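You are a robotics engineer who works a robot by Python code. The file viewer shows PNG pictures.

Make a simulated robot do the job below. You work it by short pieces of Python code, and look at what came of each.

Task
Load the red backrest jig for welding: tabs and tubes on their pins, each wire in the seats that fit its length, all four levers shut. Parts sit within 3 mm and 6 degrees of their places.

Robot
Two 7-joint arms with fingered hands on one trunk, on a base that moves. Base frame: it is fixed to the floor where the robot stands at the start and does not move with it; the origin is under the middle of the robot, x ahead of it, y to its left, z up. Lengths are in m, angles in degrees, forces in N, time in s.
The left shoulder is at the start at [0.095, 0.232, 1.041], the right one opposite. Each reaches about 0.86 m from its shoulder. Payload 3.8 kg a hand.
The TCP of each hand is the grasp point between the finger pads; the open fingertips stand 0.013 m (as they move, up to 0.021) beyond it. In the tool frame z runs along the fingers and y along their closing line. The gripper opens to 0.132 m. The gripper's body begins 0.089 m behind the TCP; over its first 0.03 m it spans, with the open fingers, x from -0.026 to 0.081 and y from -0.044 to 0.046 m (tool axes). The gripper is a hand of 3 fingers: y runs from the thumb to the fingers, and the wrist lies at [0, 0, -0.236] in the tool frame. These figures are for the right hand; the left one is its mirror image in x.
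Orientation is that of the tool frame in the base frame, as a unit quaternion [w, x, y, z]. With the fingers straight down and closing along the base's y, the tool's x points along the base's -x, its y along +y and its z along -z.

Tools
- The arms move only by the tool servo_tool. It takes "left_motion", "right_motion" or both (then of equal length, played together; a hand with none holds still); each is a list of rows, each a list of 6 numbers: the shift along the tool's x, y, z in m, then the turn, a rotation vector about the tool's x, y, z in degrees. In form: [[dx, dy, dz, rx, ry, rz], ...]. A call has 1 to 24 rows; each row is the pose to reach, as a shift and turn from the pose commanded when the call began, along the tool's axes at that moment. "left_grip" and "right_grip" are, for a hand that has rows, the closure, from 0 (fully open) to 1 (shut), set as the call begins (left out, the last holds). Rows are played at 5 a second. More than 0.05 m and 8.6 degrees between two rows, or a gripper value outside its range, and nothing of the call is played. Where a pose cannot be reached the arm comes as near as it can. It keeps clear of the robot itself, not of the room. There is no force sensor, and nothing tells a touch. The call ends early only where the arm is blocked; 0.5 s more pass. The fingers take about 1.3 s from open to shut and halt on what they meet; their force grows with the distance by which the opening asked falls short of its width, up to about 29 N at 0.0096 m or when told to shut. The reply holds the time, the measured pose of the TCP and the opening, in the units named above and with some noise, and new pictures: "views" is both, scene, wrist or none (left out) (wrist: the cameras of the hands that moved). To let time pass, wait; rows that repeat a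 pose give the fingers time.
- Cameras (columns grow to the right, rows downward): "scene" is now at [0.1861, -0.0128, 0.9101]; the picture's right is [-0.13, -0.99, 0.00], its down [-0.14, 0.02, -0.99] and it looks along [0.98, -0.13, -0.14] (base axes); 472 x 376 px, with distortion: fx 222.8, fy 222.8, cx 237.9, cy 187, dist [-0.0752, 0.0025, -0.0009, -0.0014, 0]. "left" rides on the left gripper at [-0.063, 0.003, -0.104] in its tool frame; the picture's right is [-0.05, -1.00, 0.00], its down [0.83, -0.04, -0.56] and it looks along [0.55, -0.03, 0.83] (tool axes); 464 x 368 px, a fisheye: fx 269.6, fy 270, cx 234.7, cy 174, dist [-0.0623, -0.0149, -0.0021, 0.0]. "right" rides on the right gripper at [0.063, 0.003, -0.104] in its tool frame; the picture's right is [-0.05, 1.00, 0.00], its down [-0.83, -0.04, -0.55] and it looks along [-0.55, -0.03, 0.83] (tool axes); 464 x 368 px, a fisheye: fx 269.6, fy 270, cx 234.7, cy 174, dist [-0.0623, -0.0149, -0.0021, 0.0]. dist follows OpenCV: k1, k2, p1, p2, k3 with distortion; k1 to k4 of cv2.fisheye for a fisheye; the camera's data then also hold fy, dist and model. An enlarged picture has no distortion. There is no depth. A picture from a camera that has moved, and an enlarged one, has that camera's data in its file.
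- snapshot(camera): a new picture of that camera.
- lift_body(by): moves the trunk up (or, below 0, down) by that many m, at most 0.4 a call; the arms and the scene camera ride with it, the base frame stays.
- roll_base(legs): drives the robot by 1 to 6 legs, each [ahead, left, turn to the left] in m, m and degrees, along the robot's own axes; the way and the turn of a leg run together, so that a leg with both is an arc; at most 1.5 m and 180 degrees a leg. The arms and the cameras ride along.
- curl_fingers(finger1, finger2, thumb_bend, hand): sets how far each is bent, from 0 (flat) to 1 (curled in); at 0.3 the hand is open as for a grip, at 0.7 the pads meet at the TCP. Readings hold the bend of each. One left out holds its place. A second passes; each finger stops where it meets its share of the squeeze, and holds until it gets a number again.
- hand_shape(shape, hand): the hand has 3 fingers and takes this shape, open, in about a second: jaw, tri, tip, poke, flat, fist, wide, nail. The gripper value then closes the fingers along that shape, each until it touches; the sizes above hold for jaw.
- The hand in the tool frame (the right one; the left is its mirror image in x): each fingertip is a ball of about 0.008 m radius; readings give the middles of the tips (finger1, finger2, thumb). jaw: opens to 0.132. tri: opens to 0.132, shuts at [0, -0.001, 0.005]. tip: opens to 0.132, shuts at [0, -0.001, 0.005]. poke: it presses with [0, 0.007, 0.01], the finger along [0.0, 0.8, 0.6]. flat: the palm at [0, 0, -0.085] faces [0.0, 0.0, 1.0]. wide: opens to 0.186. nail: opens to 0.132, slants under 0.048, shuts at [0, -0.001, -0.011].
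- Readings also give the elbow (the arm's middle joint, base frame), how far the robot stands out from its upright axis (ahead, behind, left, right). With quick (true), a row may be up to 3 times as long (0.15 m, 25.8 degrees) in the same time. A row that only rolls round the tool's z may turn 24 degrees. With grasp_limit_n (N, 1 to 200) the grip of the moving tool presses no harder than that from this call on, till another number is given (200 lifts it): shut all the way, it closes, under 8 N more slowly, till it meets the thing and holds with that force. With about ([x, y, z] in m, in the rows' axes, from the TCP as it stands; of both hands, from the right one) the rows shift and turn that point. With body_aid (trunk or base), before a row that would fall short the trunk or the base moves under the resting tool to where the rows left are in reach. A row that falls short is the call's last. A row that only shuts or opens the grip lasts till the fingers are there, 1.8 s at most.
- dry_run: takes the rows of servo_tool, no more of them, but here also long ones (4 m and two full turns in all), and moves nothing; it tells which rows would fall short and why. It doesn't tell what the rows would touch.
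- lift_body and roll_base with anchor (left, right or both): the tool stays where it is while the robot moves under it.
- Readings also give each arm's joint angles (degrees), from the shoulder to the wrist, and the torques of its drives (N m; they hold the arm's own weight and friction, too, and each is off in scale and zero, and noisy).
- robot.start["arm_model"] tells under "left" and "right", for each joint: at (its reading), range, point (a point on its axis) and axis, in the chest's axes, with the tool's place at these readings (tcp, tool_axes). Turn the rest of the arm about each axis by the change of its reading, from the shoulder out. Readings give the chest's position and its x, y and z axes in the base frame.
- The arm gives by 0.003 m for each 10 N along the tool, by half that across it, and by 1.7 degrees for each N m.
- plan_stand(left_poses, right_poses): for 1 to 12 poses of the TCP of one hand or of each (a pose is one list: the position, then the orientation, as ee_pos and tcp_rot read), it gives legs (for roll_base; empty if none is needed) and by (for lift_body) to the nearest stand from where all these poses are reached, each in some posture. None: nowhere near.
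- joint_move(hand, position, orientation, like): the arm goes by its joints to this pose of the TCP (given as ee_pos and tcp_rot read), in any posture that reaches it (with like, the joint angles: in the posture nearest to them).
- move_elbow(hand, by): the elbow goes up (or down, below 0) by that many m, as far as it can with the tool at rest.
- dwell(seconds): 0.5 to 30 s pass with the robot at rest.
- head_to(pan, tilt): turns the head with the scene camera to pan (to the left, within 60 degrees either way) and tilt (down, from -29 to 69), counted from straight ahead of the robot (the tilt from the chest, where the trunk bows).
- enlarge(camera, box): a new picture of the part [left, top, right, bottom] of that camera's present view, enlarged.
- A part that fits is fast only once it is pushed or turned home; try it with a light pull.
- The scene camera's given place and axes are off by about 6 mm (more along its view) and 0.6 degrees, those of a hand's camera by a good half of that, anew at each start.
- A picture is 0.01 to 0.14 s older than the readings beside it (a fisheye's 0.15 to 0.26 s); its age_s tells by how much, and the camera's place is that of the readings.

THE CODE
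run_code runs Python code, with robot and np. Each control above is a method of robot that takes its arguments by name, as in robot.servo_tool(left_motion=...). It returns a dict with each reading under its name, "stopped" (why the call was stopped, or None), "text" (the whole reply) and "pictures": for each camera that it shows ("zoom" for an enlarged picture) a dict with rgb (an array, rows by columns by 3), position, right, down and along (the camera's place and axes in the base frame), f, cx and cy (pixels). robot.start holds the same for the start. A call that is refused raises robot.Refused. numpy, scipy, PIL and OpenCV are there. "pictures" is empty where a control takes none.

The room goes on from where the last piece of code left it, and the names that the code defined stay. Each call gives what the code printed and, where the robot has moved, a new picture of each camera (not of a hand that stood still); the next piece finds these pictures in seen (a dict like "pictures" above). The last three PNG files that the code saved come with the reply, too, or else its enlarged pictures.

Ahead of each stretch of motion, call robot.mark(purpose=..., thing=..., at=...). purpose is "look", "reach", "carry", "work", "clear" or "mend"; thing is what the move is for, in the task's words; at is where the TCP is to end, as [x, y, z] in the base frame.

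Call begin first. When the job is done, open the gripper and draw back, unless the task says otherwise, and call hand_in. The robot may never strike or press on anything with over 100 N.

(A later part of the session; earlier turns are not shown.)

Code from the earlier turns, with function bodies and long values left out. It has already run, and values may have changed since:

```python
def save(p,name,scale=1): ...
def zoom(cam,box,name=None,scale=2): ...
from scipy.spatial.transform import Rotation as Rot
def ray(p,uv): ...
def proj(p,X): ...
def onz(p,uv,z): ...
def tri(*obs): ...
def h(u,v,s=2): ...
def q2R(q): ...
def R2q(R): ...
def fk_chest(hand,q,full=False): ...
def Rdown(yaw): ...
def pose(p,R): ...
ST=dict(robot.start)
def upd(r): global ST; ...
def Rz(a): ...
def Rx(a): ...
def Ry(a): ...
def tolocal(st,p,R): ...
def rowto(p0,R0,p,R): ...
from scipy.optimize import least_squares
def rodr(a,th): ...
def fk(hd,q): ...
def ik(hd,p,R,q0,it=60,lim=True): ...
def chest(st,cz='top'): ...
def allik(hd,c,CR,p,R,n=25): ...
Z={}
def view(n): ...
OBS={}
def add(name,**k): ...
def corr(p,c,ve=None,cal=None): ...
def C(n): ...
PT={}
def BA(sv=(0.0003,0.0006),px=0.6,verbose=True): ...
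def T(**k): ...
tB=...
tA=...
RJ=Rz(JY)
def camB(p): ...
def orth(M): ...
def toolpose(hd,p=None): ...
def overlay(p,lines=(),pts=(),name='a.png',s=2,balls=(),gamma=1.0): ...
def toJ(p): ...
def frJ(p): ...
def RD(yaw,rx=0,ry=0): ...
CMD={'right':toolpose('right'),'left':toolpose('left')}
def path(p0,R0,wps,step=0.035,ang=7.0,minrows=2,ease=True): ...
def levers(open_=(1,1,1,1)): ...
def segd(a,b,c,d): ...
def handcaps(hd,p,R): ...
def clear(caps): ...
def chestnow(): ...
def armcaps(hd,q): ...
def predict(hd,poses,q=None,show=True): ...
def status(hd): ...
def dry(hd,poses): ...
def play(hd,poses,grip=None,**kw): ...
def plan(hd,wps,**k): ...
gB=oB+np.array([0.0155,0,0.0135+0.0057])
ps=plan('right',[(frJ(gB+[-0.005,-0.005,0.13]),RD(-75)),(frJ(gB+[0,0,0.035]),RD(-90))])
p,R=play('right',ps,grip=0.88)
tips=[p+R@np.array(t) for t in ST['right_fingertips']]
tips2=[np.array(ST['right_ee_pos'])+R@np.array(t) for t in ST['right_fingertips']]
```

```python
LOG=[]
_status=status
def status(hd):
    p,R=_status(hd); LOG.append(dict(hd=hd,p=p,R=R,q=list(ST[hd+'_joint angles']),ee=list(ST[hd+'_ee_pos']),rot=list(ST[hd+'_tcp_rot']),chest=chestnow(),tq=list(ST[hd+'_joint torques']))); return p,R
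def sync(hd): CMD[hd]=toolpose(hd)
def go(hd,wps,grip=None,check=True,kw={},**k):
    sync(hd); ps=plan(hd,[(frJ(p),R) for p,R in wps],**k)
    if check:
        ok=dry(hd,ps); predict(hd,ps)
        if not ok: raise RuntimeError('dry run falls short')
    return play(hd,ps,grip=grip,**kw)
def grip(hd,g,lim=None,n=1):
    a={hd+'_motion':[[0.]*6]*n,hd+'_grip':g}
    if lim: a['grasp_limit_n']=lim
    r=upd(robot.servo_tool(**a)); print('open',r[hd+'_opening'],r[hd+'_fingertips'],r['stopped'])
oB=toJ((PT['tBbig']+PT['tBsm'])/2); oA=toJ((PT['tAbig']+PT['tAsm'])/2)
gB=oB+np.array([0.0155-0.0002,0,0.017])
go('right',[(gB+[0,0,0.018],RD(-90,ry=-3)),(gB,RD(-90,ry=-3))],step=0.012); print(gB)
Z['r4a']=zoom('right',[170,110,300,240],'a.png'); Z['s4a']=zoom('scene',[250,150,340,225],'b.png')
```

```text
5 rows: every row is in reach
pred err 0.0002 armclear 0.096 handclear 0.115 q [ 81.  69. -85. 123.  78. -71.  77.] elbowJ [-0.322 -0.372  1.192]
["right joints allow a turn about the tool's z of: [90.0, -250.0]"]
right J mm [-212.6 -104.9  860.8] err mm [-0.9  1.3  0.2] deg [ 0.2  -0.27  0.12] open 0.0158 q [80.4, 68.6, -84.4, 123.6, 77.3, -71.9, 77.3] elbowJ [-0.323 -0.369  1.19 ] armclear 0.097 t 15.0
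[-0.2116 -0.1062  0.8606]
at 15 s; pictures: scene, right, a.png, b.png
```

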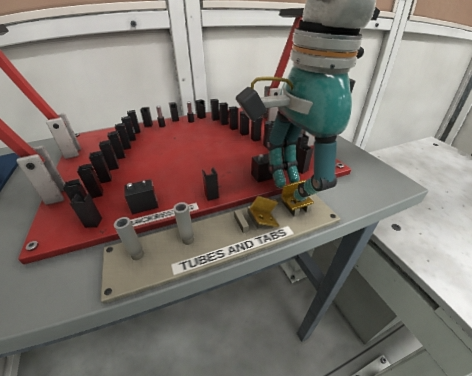

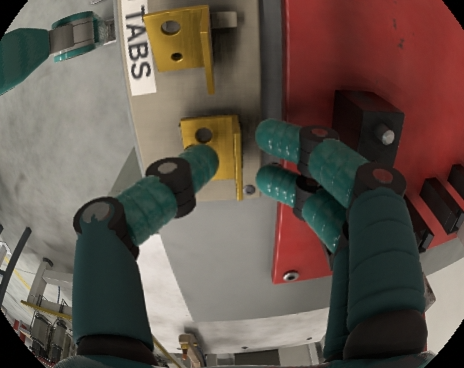

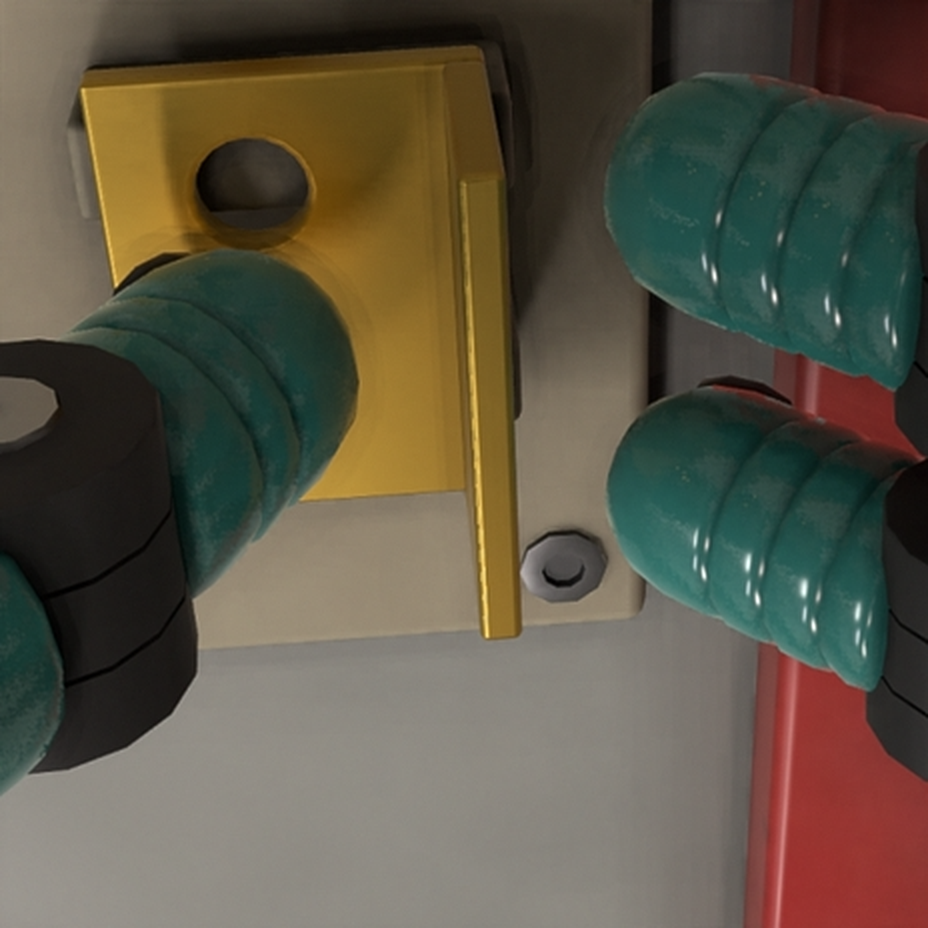

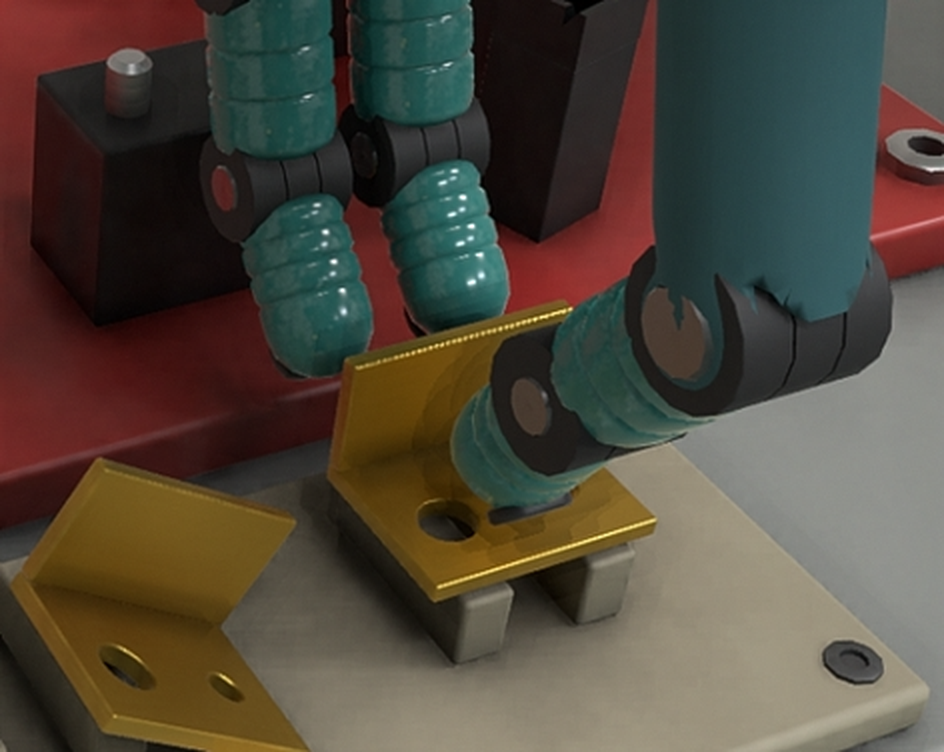

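```python
add('tBbig',r4a=(256,194),s4a=(448,520)); add('trBR',r4a=(564,567)); add('trFR',s4a=(853,661)); add('pRb',s4a=(128,60)); add('tAbig',s4a=(128,667)); add('tAsm',s4a=(227,686))
grip('right',1.0,lim=15)
pR=toJ((PT['pRb']+PT['pRs'])/2); print(pR)
hovR=np.array([pR[0]+0.0153,pR[1]+0.0013,pR[2]+0.003+0.017+0.008])
robot.mark(purpose='carry',thing='tab to the right pins',at=list(frJ(hovR-[0,0,0.016])))
Rg=RD(-90,ry=-3)
go('right',[(gB+[0,0.001,0.025],Rg),(gB+[0.03,0.004,0.047],Rg),(hovR,Rg)],step=0.025)
Z['r5a']=zoom('right',[170,90,300,220],'a.png'); Z['s5a']=zoom('scene',[230,115,310,185],'b.png'); print(ST['right_fingertips'])
```

```text
open 0.0002 [[0.0127, 0.0064, 0.0057], [-0.0125, 0.0064, 0.0052], [-0.0004, -0.0078, 0.0043]] None
[-0.1463 -0.0954  0.8756]
6 rows: every row is in reach
pred err 0.0002 armclear 0.084 handclear 0.078 q [ 86.  64. -81. 107.  87. -76.  65.] elbowJ [-0.297 -0.342  1.205]
["right joints allow a turn about the tool's z of: [100.0, -230.0]"]
right J mm [-130.8  -93.   905.1] err mm [0.2 1.1 1.5] deg [-0.37 -0.13 -0.02] open 0.0001 q [86.9, 63.2, -81.5, 106.7, 87.3, -76.3, 65.2] elbowJ [-0.292 -0.341  1.206] armclear 0.086 t 17.8
[[0.0127, 0.0064, 0.0057], [-0.0125, 0.0064, 0.0052], [-0.0004, -0.0078, 0.0043]]
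at 18 s; pictures: scene, right, a.png, b.png
```

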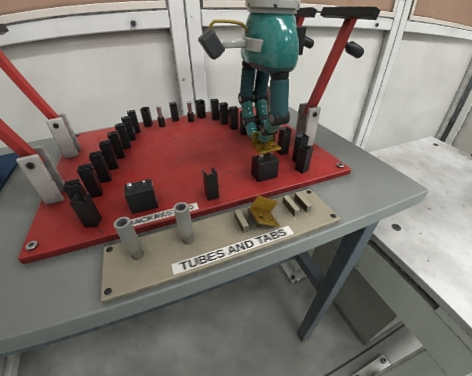

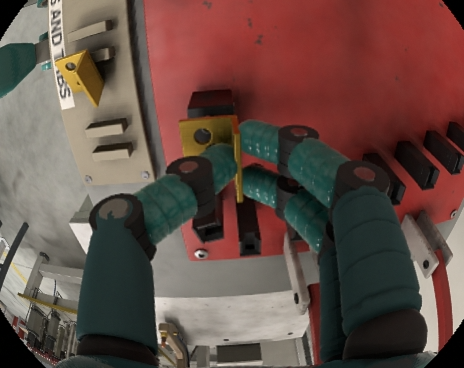

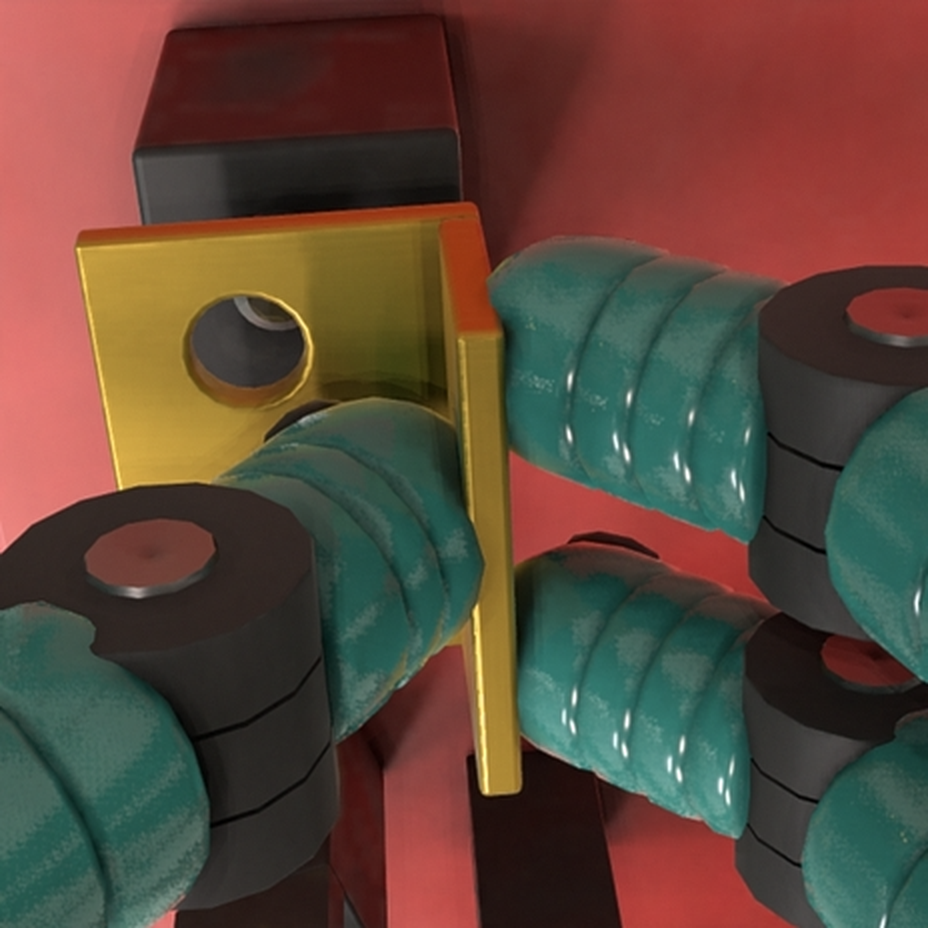

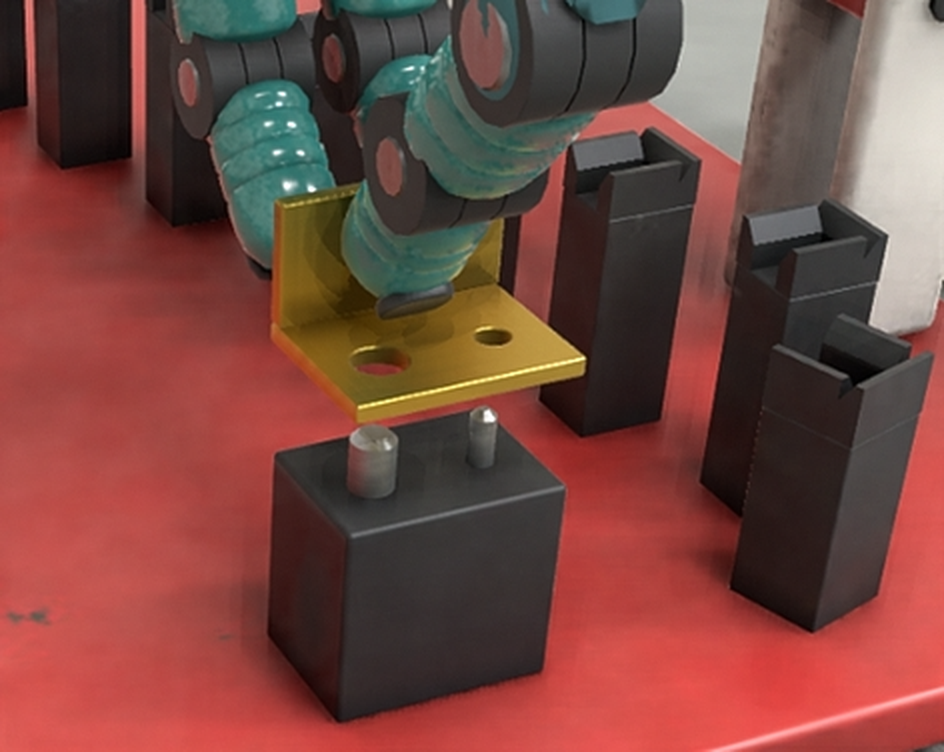

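```python
add('pRb',s5a=(373,433)); add('pRs',s5a=(484,411))
add('bRNL',r5a=(136,157),s5a=(351,535),s2a=(221,189),s4a=(106,151)); add('bRFL',r5a=(457,140),s5a=(275,455),s2a=(170,140),s4a=(38,76)); add('bRNR',s5a=(565,488),s2a=(362,160),r2a=(518,568))
BA()
for k in ['pRb','pRs','bRNL','bRFL','bRNR']: print(k,(toJ(PT[k])*1e3).round(1),end='; ')
TM={k:np.array(v)*1e-3 for k,v in dict(big=(0,9,0),small=(0,-9,0),NL=(-10.8,17.8,-0.2),NR=(-10.8,-17.8,-0.2),FLn=(14.2,17.8,18.8),FLf=(16.8,17.8,18.8),FRn=(14.2,-17.8,18.8),FRf=(16.8,-17.8,18.8)).items()}
def circ(c,r,ax=np.eye(3),n=24): return np.array([np.array(c)+r*(np.cos(t)*ax[:,0]+np.sin(t)*ax[:,1]) for t in np.linspace(0,2*np.pi,n+1)])
def tablines(o,R):
    pr=np.array([[-11,0,0],[14,0,0],[14,0,19],[17,0,19],[17,0,-3],[-11,0,-3],[-11,0,0]])*1e-3
    L=[pr+[0,.018,0],pr-[0,.018,0]]+[np.array([x+[0,.018,0],x-[0,.018,0]]) for x in pr[:-1]]+[circ([0,.009,0],.0044),circ([0,-.009,0],.003)]
    return [frJ(o+l@R.T) for l in L]
def fitrigid(model,obs,o0,R0=np.eye(3)):
    cams={k:C(k) for k in obs}
    def res(x):
        R=Rot.from_rotvec(x[3:]).as_matrix()@R0
        return np.concatenate([proj(cams[k],frJ(x[:3]+R@model[n]))-np.array(h(*uv)) for k,d in obs.items() for n,uv in d.items()])
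    s=least_squares(res,np.r_[o0,0,0,0],x_scale=[1e-3]*3+[.02]*3); R=Rot.from_rotvec(s.x[3:]).as_matrix()@R0
    print('\nfit o',(s.x[:3]*1e3).round(1),'rot xyz',np.degrees(Rot.from_matrix(R).as_rotvec()).round(1),'res',s.fun.round(1)); return s.x[:3],R
o,Rt=fitrigid(TM,dict(r5a=dict(big=(248,351),NL=(78,246),FLn=(458,334),FLf=(500,333),FRn=(483,794),FRf=(520,791)),s5a=dict(big=(380,360),small=(493,336),NL=(359,408),NR=(585,361),FLn=(285,206))),pR+[0,0,.012])
pinl=[frJ(circ(toJ(PT['pRb'])-[0,0,.0015],.0033)),frJ(circ(toJ(PT['pRs'])-[0,0,.0015],.002))]
overlay(C('r5a'),tablines(o,Rt)+[(l,'red') for l in pinl],name='a.png');overlay(C('s5a'),tablines(o,Rt)+[(l,'red') for l in pinl],name='b.png');
```

```text
cost 61.5 rms 0.31 worst [('bRNL', 's2a', array([-1.1,  1.4])), ('rsFR', 'r3a', array([0.1, 1.2])), ('rsFL', 'z1', array([-0.5, -1. ])), ('pRb', 's5a', array([0.1, 1. ])), ('rsFL', 's2b', array([0.7, 0.7]))]
s [ 2.4 -1.5 -4.6] [-0.28 -0.17  0.27] +- [0.5 1.1 0.9] [0.09 0.07 0.07]
r [-0.7  1.1  1.6] [ 0.45  0.05 -0.2 ] +- [0.6 0.9 1.3] [0.09 0.07 0.07]
l [ 0. -0.  0.] [ 0.  0. -0.] +- [2. 2. 4.] [0.23 0.23 0.23]
r0 [ 0.1  0.2 -0.1] [0.02 0.01 0.03] | r1 [-0.2 -0.1 -0.4] [-0.    0.05 -0.03] | r2 [ 0.2 -0.2 -0.1] [-0.02 -0.02  0.  ] | r3 [-0.3  0.2  0.6] [-0.01  0.01 -0.01] | r4 [0.6 0.  0. ] [-0.   -0.01  0.01] | r5 [-0.  -0.1  0.1] [-0.  0.  0.] | s0 [-0.1  0.2  0.3] [ 0.01 -0.01 -0.02] | s1 [-0.1  0.2  0. ] [ 0.02 -0.01  0.02] | s2 [-0.1 -0.1 -0.2] [-0.01  0.01  0.02] | s3 [-0.  -0.2  0. ] [ 0.    0.   -0.01] | s4 [ 0.  -0.1 -0. ] [-0.01  0.   -0.  ] | s5 [-0.  -0.  -0.1] [ 0.    0.01 -0.  ] | 
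pRb [-146.4  -86.1  875.5]; pRs [-146.5 -104.3  875.4]; bRNL [-156.   -78.2  866.3]; bRFL [-130.   -78.8  865.1]; bRNR [-156.4 -113.1  866.1]; 
fit o [-146.8  -95.   888.1] rot xyz [-1.   1.5 -0.4] res [ 0.9  2.4  2.5  2.7 -0.3  1.3 -0.5  0.3 -2.  -3.3 -2.7 -3.3 -0.6 -0.5 -0.5 -1.  -1.2 -0.7 -0.1 -3.1 -2.1  0.5]
at 18 s; pictures: a.png, b.png
```

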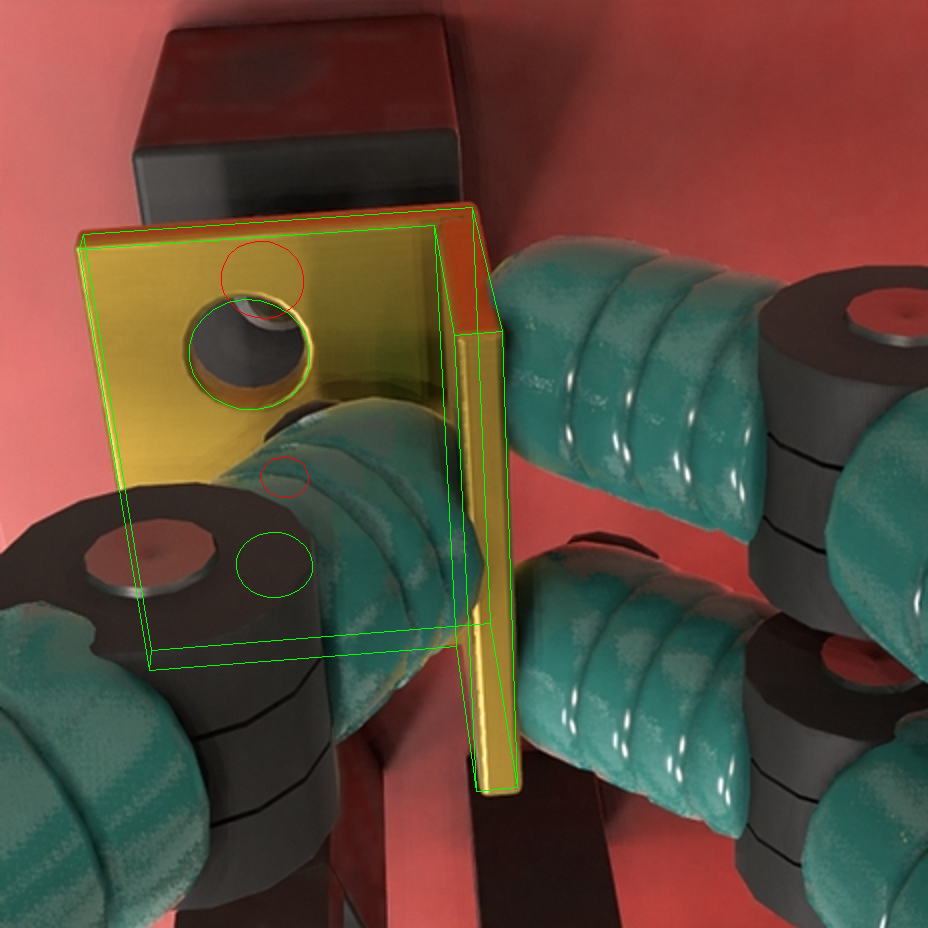

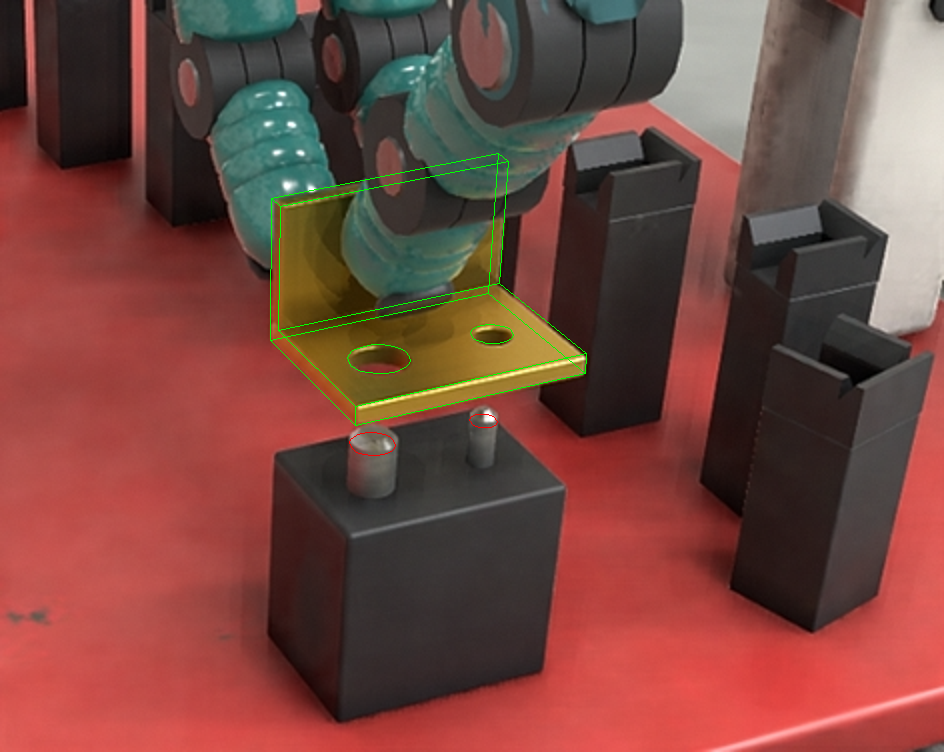

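```python
def rel(hd,d,dR=None,n=4,grip=None,kw={},resync=False):
    if resync: sync(hd)
    p0,R0=CMD[hd]; rv=np.zeros(3) if dR is None else RJ@np.radians(dR)
    ps=[(p0+RJ@np.array(d)*k/n,Rot.from_rotvec(rv*k/n).as_matrix()@R0) for k in range(1,n+1)]
    return play(hd,ps,grip=grip,**kw)
pb,Rb=toolpose('right')
pa,Ra=rel('right',[0.0003,-0.0002,-0.016],n=5,resync=True); print((pa-pb)@RJ*1e3)
Z['r6a']=zoom('right',[170,90,300,220],'a.png'); Z['s6a']=zoom('scene',[230,115,310,185],'b.png'); print(ST['right_fingertips'])
```

```text
["right joints allow a turn about the tool's z of: [100.0, -230.0]"]
right J mm [-129.1  -93.2  890.9] err mm [1.4 0.  1.8] deg [ 0.32 -0.36  0.07] open 0.0001 q [85.4, 62.5, -82.0, 106.1, 85.6, -74.9, 65.4] elbowJ [-0.291 -0.338  1.196] armclear 0.077 t 19.3
[  1.6739  -0.1608 -14.2464]
[[0.012, 0.0083, 0.0063], [-0.0108, 0.0089, 0.0063], [0.0004, -0.0064, 0.0036]]
at 19 s; pictures: scene, right, a.png, b.png
```

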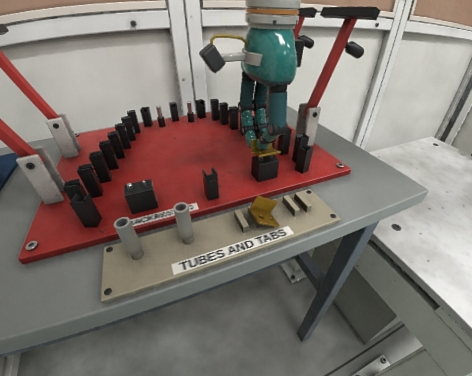

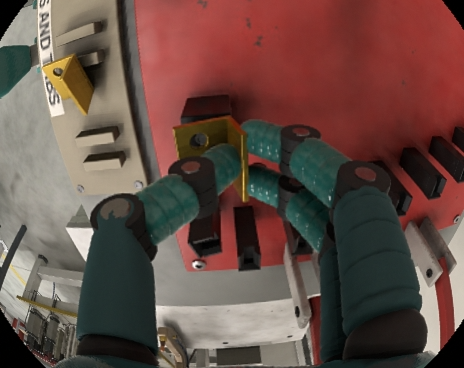

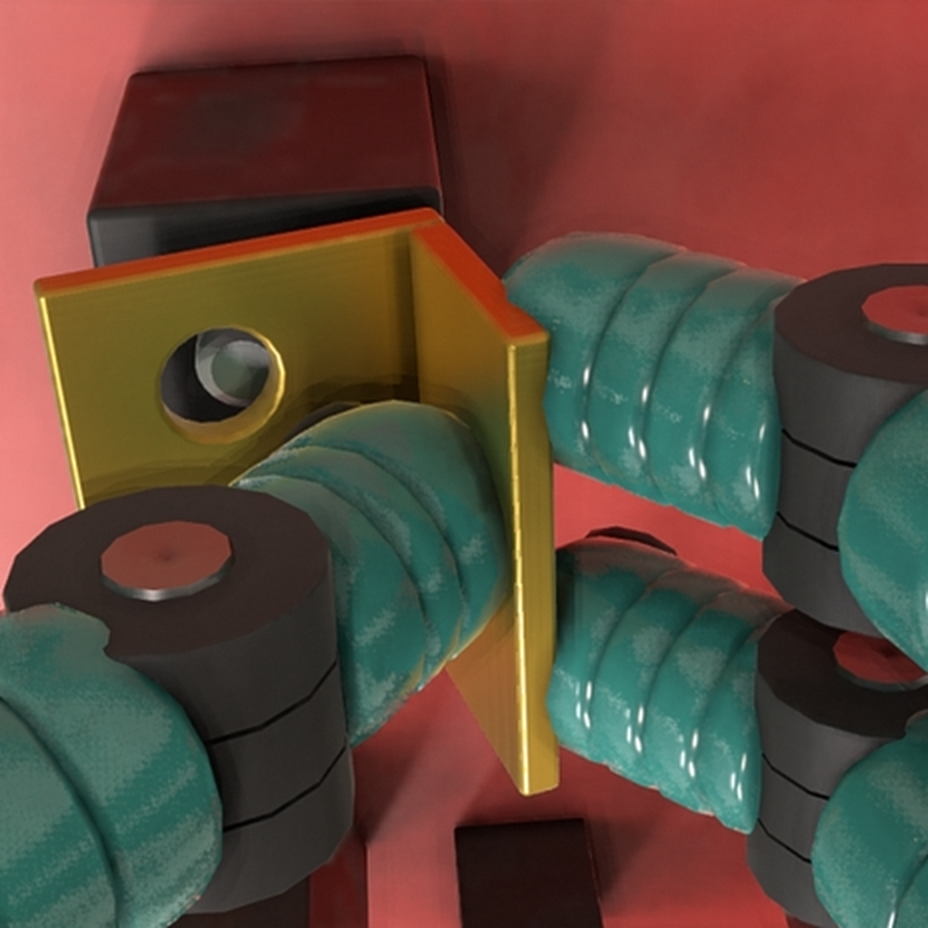

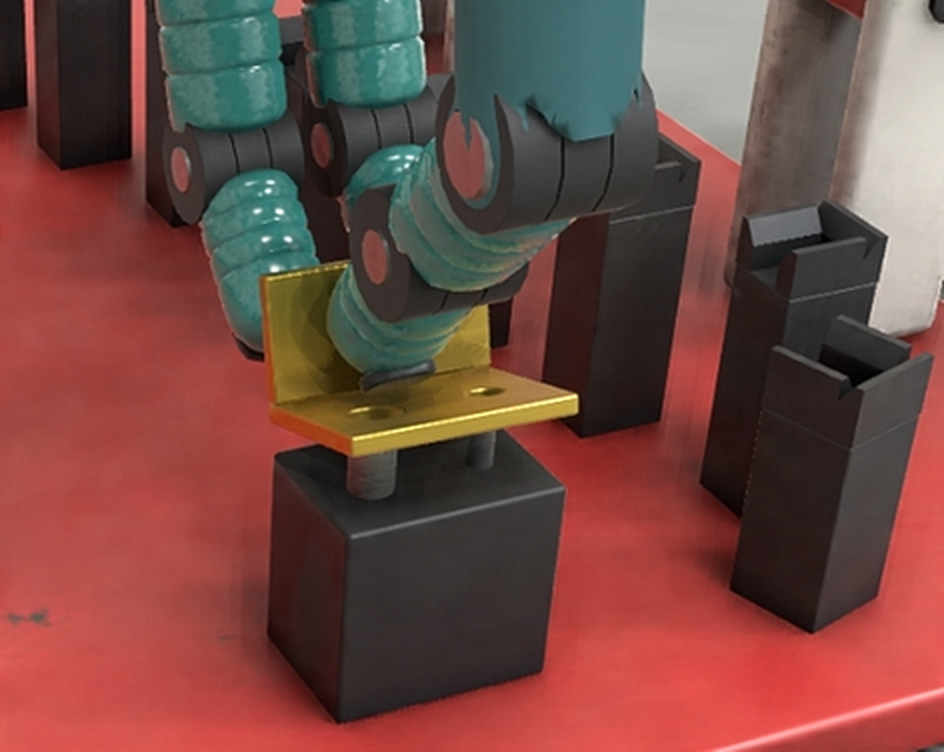

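```python
TM.update({k:np.array(v)*1e-3 for k,v in dict(NL=(-10.9,17.8,-0.2),NR=(-10.9,-17.8,-0.2),FLn=(14.4,17.8,19.2),FLf=(16.9,17.8,19.2),FRn=(14.4,-17.8,19.2),FRf=(16.9,-17.8,19.2)).items()})
o,Rt=fitrigid(TM,dict(r6a=dict(big=(222,386),NL=(39,296),FLn=(512,346),FLf=(549,341),FRn=(522,794),FRf=(557,789)),s6a=dict(big=(375,413),small=(487,392),NL=(353,441),NR=(578,394),FLn=(268,279))),pR+[0,0,.003])
print('pin in hand cam',toJ(onz(C('r6a'),h(237,371),0.8755))*1e3,toJ(T(r6a=(237,371),s5a=(373,433))[0])*1e3)
for k in('big','small'): print(k,'underside',(o+Rt@(TM[k]-[0,0,0.0027]))*1e3)
Z['r6b']=zoom('right',[178,118,228,168],'c.png'); Z['s6b']=zoom('scene',[248,140,284,170])
overlay(C('r6a'),tablines(o,Rt)+[(l,'red') for l in pinl],name='a.png');overlay(C('s6b'),tablines(o,Rt)+[(l,'red') for l in pinl],name='b.png'); print(ST['right_ee_pos'],LOG[-2]['ee'],ST['right_joint torques'],LOG[-2]['tq'])
```

```text
fit o [-146.8  -94.7  879.6] rot xyz [ 0.4 17.4 -0.6] res [-0.7  2.2  2.9  2.5 -0.6  0.1 -0.4 -1.1 -0.5  0.4 -2.1 -1.4 -1.2  0.6 -1.4 -0.3 -1.4  0.2 -0.8  0.3 -2.  -0.8]
pin in hand cam [-145.8215  -86.2189  875.5   ] [-145.8391  -86.2984  875.5079]
big underside [-147.5268  -85.641   877.037 ]
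small underside [-147.73   -103.6397  876.9544]
[0.6788, -0.4487, 0.8896] [0.6786, -0.448, 0.9052] [11.16, 3.22, 4.16, 1.35, 0.91, -0.3, -0.02] [14.51, 4.84, 7.27, 0.2, -0.09, 0.08, 0.02]
at 19 s; pictures: c.png, a.png, b.png
```

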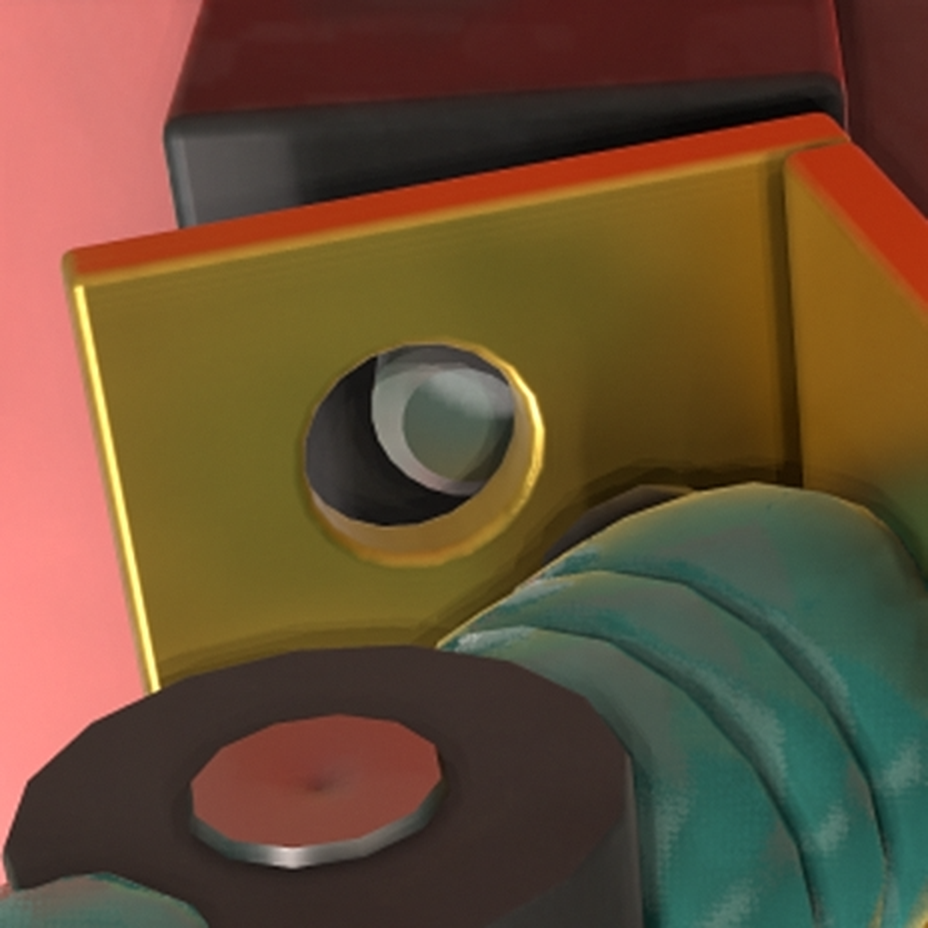

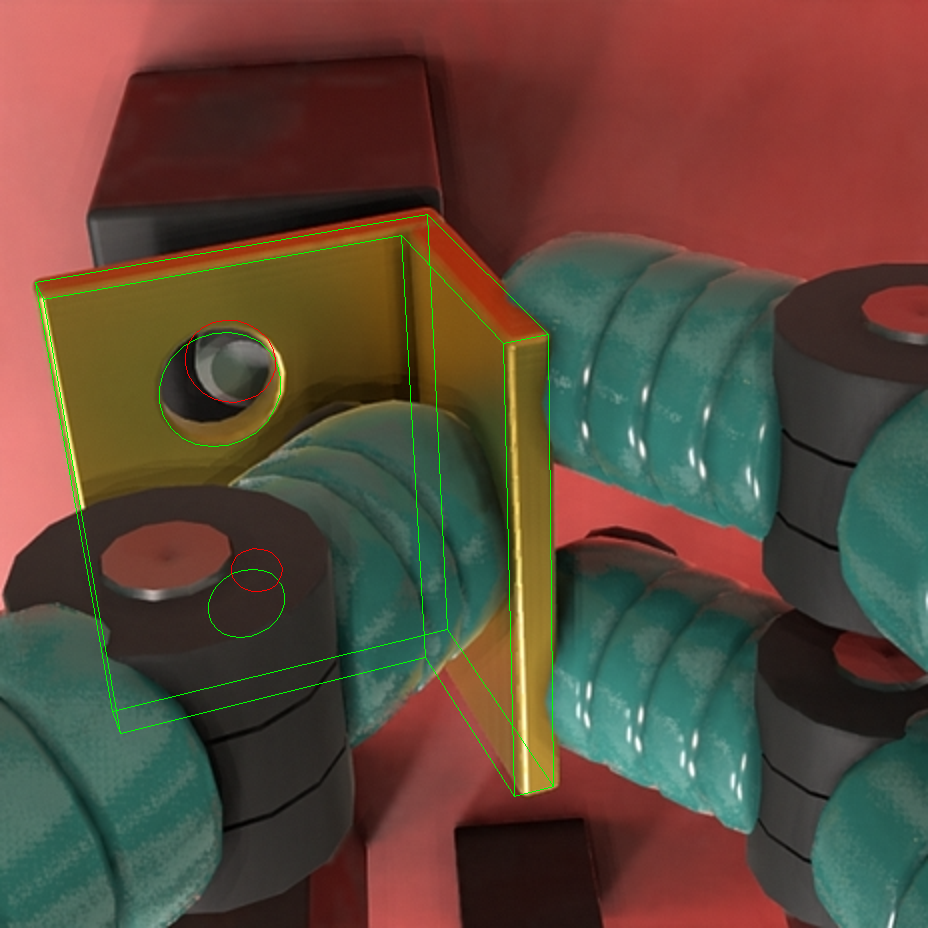

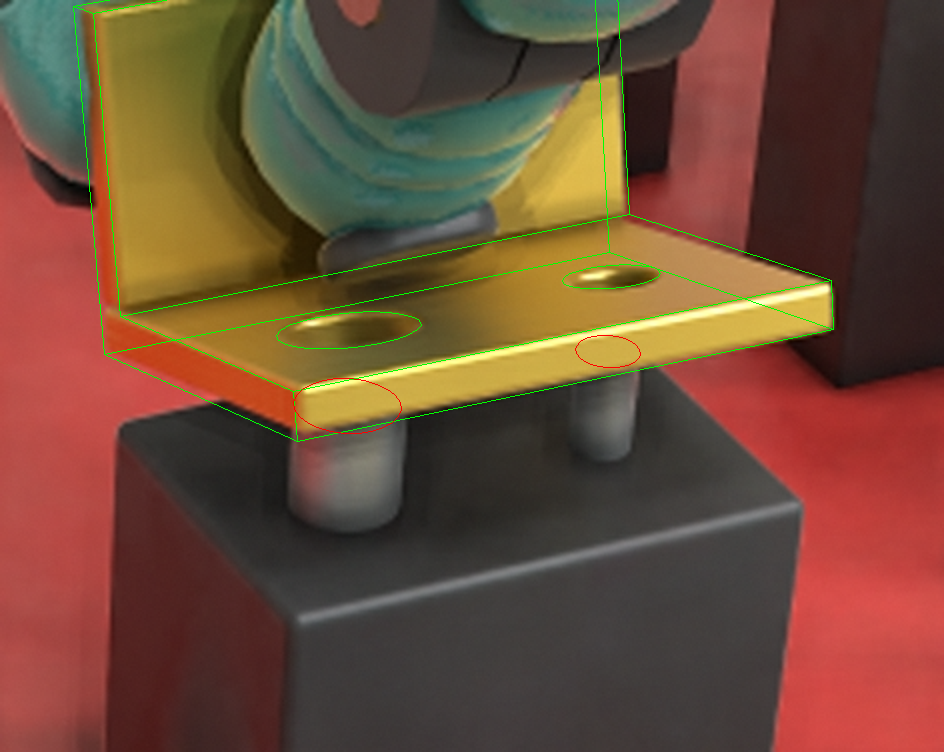

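```python
robot.mark(purpose='mend',thing='tab caught on the pin tops',at=list(CMD['right'][0]+[0,0,0.008]))
add('pRb',r6a=(237,371))
pa,Ra=rel('right',[0,0,0.008],n=2)
Z['r7a']=zoom('right',[170,90,300,220],'a.png'); Z['s7a']=zoom('scene',[230,115,310,185],'b.png'); Z['r7b']=zoom('right',[178,112,228,162],'c.png'); print(ST['right_fingertips'])
```

```text
["right joints allow a turn about the tool's z of: [100.0, -230.0]"]
right J mm [-131.1  -93.6  895.9] err mm [-0.6 -0.4 -1.2] deg [ 0.13 -0.1   0.05] open 0.0001 q [85.9, 62.8, -81.6, 106.5, 86.2, -75.7, 65.4] elbowJ [-0.295 -0.34   1.201] armclear 0.081 t 20.1
[[0.0123, 0.0071, 0.0049], [-0.0121, 0.0073, 0.0058], [-0.0005, -0.0071, 0.0033]]
at 20 s; pictures: scene, right, a.png, b.png, c.png
```

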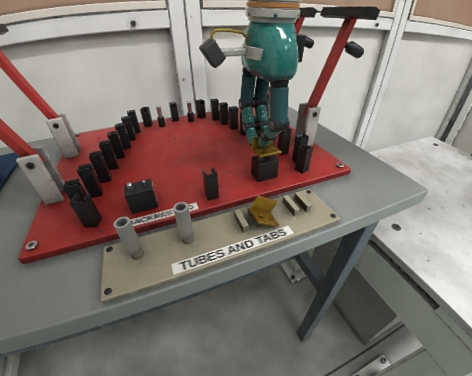

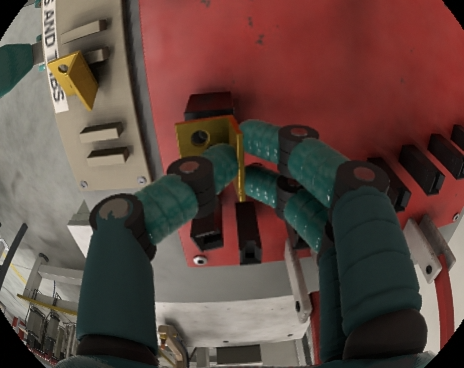

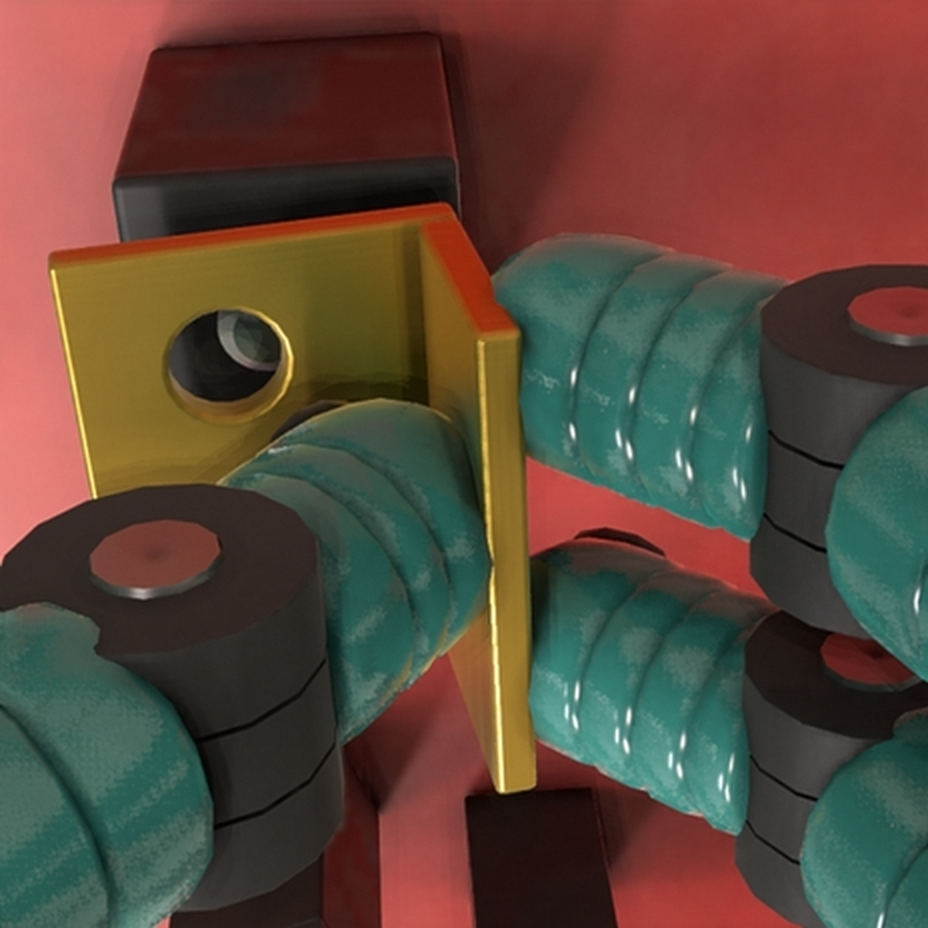

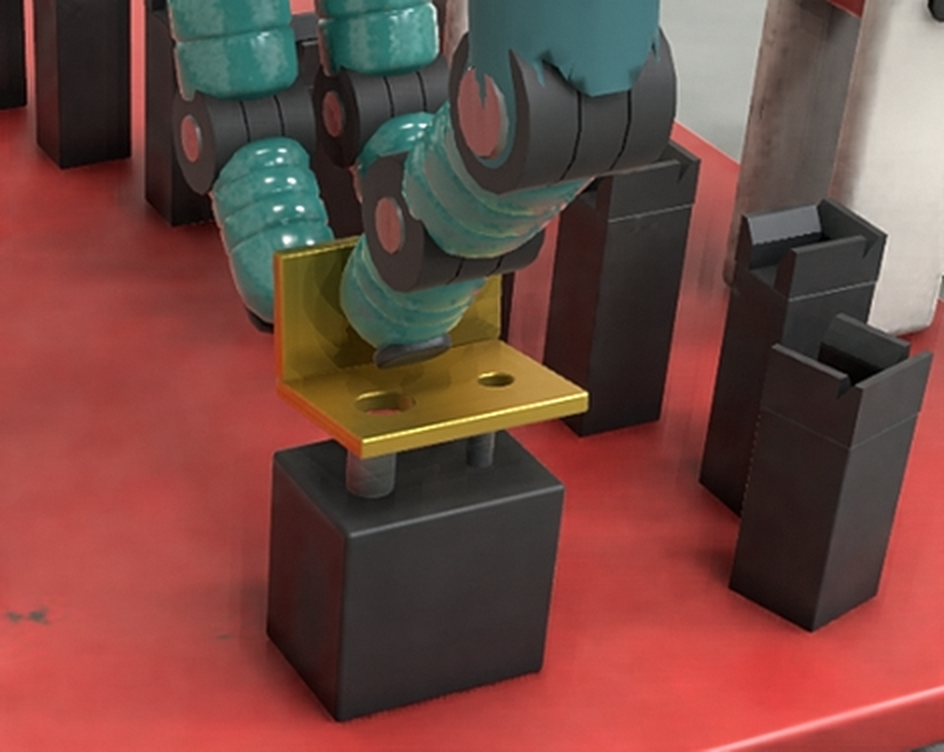

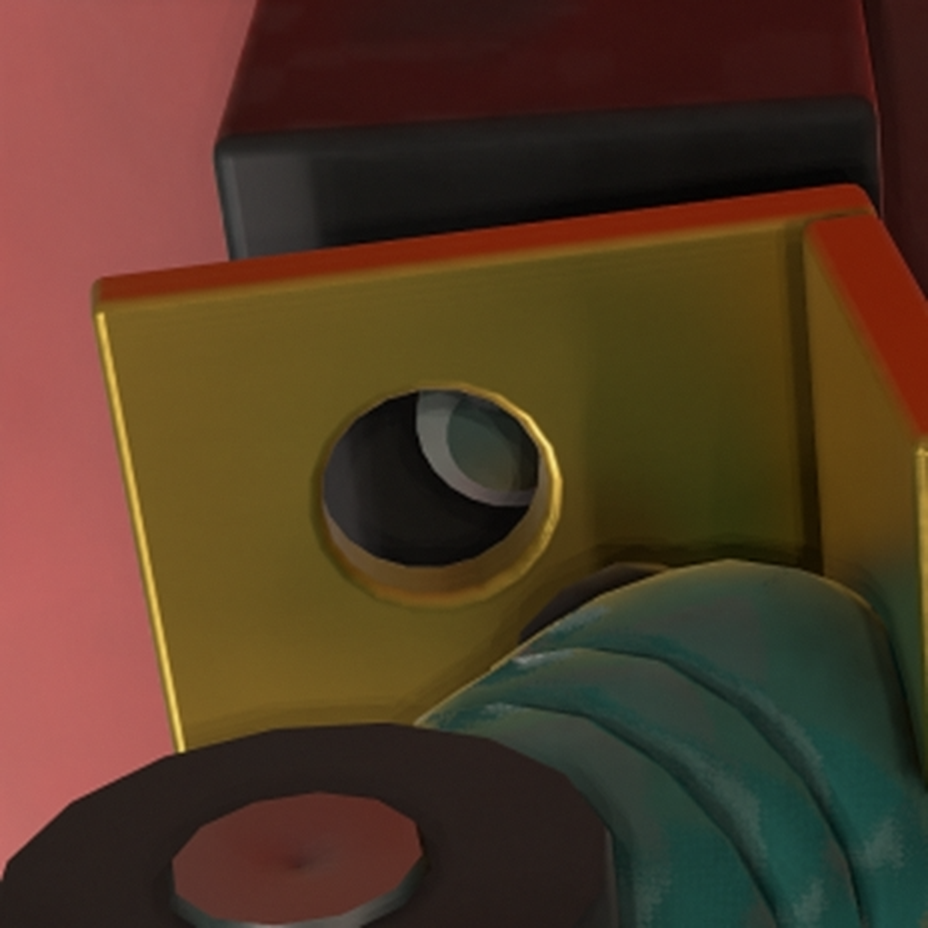

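```python
add('pRb',r7b=(494,432)); add('bRNL',r7a=(116,186),s7a=(350,536),r6a=(91,216)); add('bRFL',r7a=(453,168),s7a=(274,455)); add('bRNR',s7a=(564,488))
BA(verbose=False)
for k in ['pRb','pRs','bRNL','bRFL','bRNR']: print(k,(toJ(PT[k])*1e3).round(1),end='; ')
o,Rt=fitrigid(TM,dict(r7a=dict(big=(230,365),NL=(52,267),FLn=(480,338),FLf=(520,335),FRn=(499,791),FRf=(535,787)),r7b=dict(big=(438,495)),s7a=dict(big=(385,401),small=(496,379),NL=(363,441),NR=(587,392),FLn=(283,256))),pR+[0,0,.003])
print('pin in hand cam',toJ(onz(C('r7b'),h(494,432),PT['pRb'][2]))*1e3)
for k in('big','small'): print(k,'underside',(o+Rt@(TM[k]-[0,0,0.0027]))*1e3)
pinl=[frJ(circ(toJ(PT['pRb'])-[0,0,.0012],.0032)),frJ(circ(toJ(PT['pRb']),.002)),frJ(circ(toJ(PT['pRs'])-[0,0,.0012],.0018))]
overlay(C('r7b'),tablines(o,Rt)+[frJ(o+circ([0,.009,-.0027],.0042)@Rt.T)]+[(l,'red') for l in pinl],name='a.png');
```

```text
pRb [-146.1  -86.3  875.7]; pRs [-146.3 -104.2  875.6]; bRNL [-156.3  -77.7  866.7]; bRFL [-130.5  -78.3  865.7]; bRNR [-156.2 -113.   866.2]; 
fit o [-147.9  -95.   881.9] rot xyz [-0.1  9.1 -0.3] res [-0.5  1.   1.2  1.3 -0.2  0.5 -0.4 -0.6 -0.7 -0.8 -1.9 -1.7  0.5  2.4 -2.2  1.1 -1.8  0.2 -1.9  0.2 -0.8  0.2 -2.9 -0.2]
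pin in hand cam [-146.0598  -86.2873  875.6747]
big underside [-148.2676  -86.0352  879.232 ]
small underside [-148.3684 -104.0349  879.2615]
at 20 s; pictures: a.png
```

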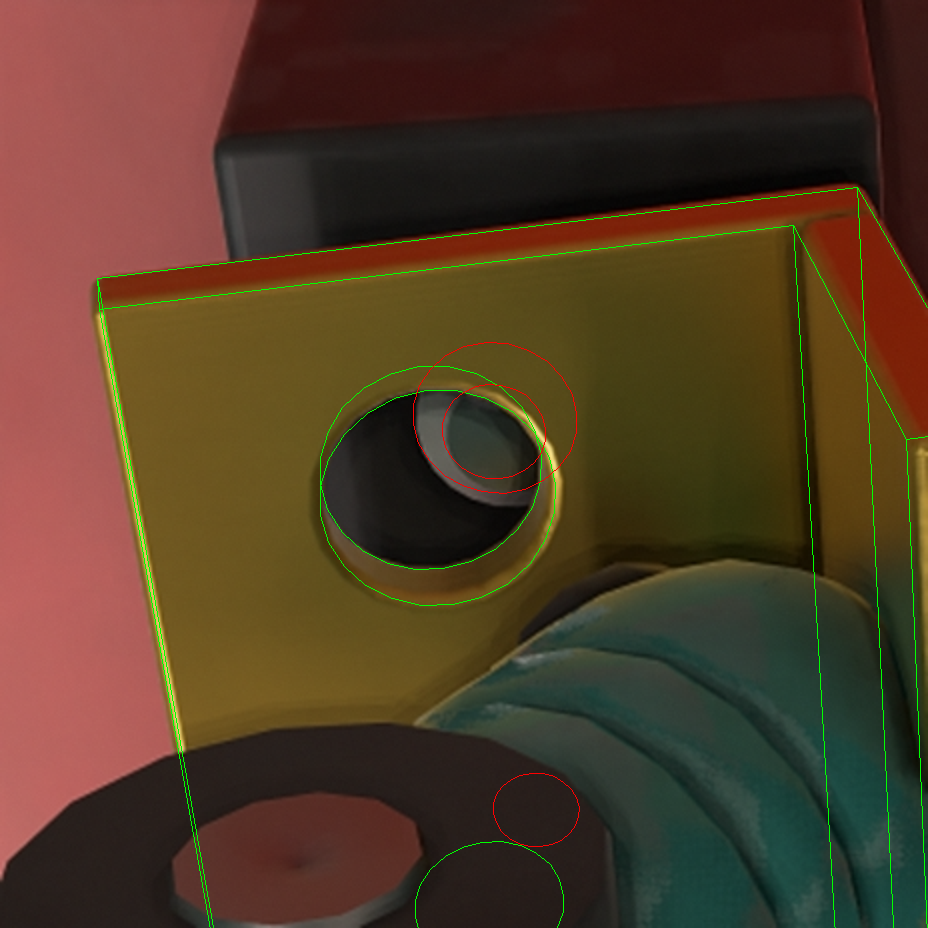

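```python
def inhand(hd,o,Rt):
    p,R=toolpose(hd); return R.T@(frJ(o)-p),R.T@RJ@Rt
def handfor(ih,o,Rt):
    R=RJ@Rt@ih[1].T; return frJ(o)-R@ih[0],R
def partnow(hd,ih):
    p,R=toolpose(hd); Rt=RJ.T@R@ih[1]; o=toJ(p+R@ih[0]); print('part',(o*1e3).round(1),np.degrees(Rot.from_matrix(Rt).as_rotvec()).round(1)); return o,Rt
def moveto(hd,p,R,n=3,**k):
    sync(hd); p0,R0=CMD[hd]; rv=Rot.from_matrix(R@R0.T).as_rotvec()
    return play(hd,[(p0+(p-p0)*i/n,Rot.from_rotvec(rv*i/n).as_matrix()@R0) for i in range(1,n+1)],**k)
ih=inhand('right',o,Rt)
pR=np.array([-0.1460,-0.0953,0.8757])
moveto('right',*handfor(ih,pR+[0,0,0.0027+0.002],Ry(1.0)),n=4)
o,Rt=partnow('right',ih)
Z['r8b']=zoom('right',[178,112,228,162]); Z['s8b']=zoom('scene',[248,140,284,170])
overlay(C('r8b'),tablines(o,Rt)+[frJ(o+circ([0,.009,-.0027],.0042)@Rt.T)]+[(l,'red') for l in pinl],name='a.png');overlay(C('s8b'),tablines(o,Rt)+[(l,'red') for l in pinl],name='b.png');
```

```text
["right joints allow a turn about the tool's z of: [100.0, -240.0]"]
right J mm [-130.1  -95.2  898.1] err mm [ 1.2 -1.4  1.5] deg [ 0.2   0.04 -0.18] open 0.0001 q [84.9, 65.5, -82.0, 114.1, 76.4, -72.3, 72.6] elbowJ [-0.303 -0.349  1.201] armclear 0.090 t 21.4
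part [-144.8  -96.6  881.9] [ 0.2  1.  -0.2]
at 21 s; pictures: scene, right, a.png, b.png
```

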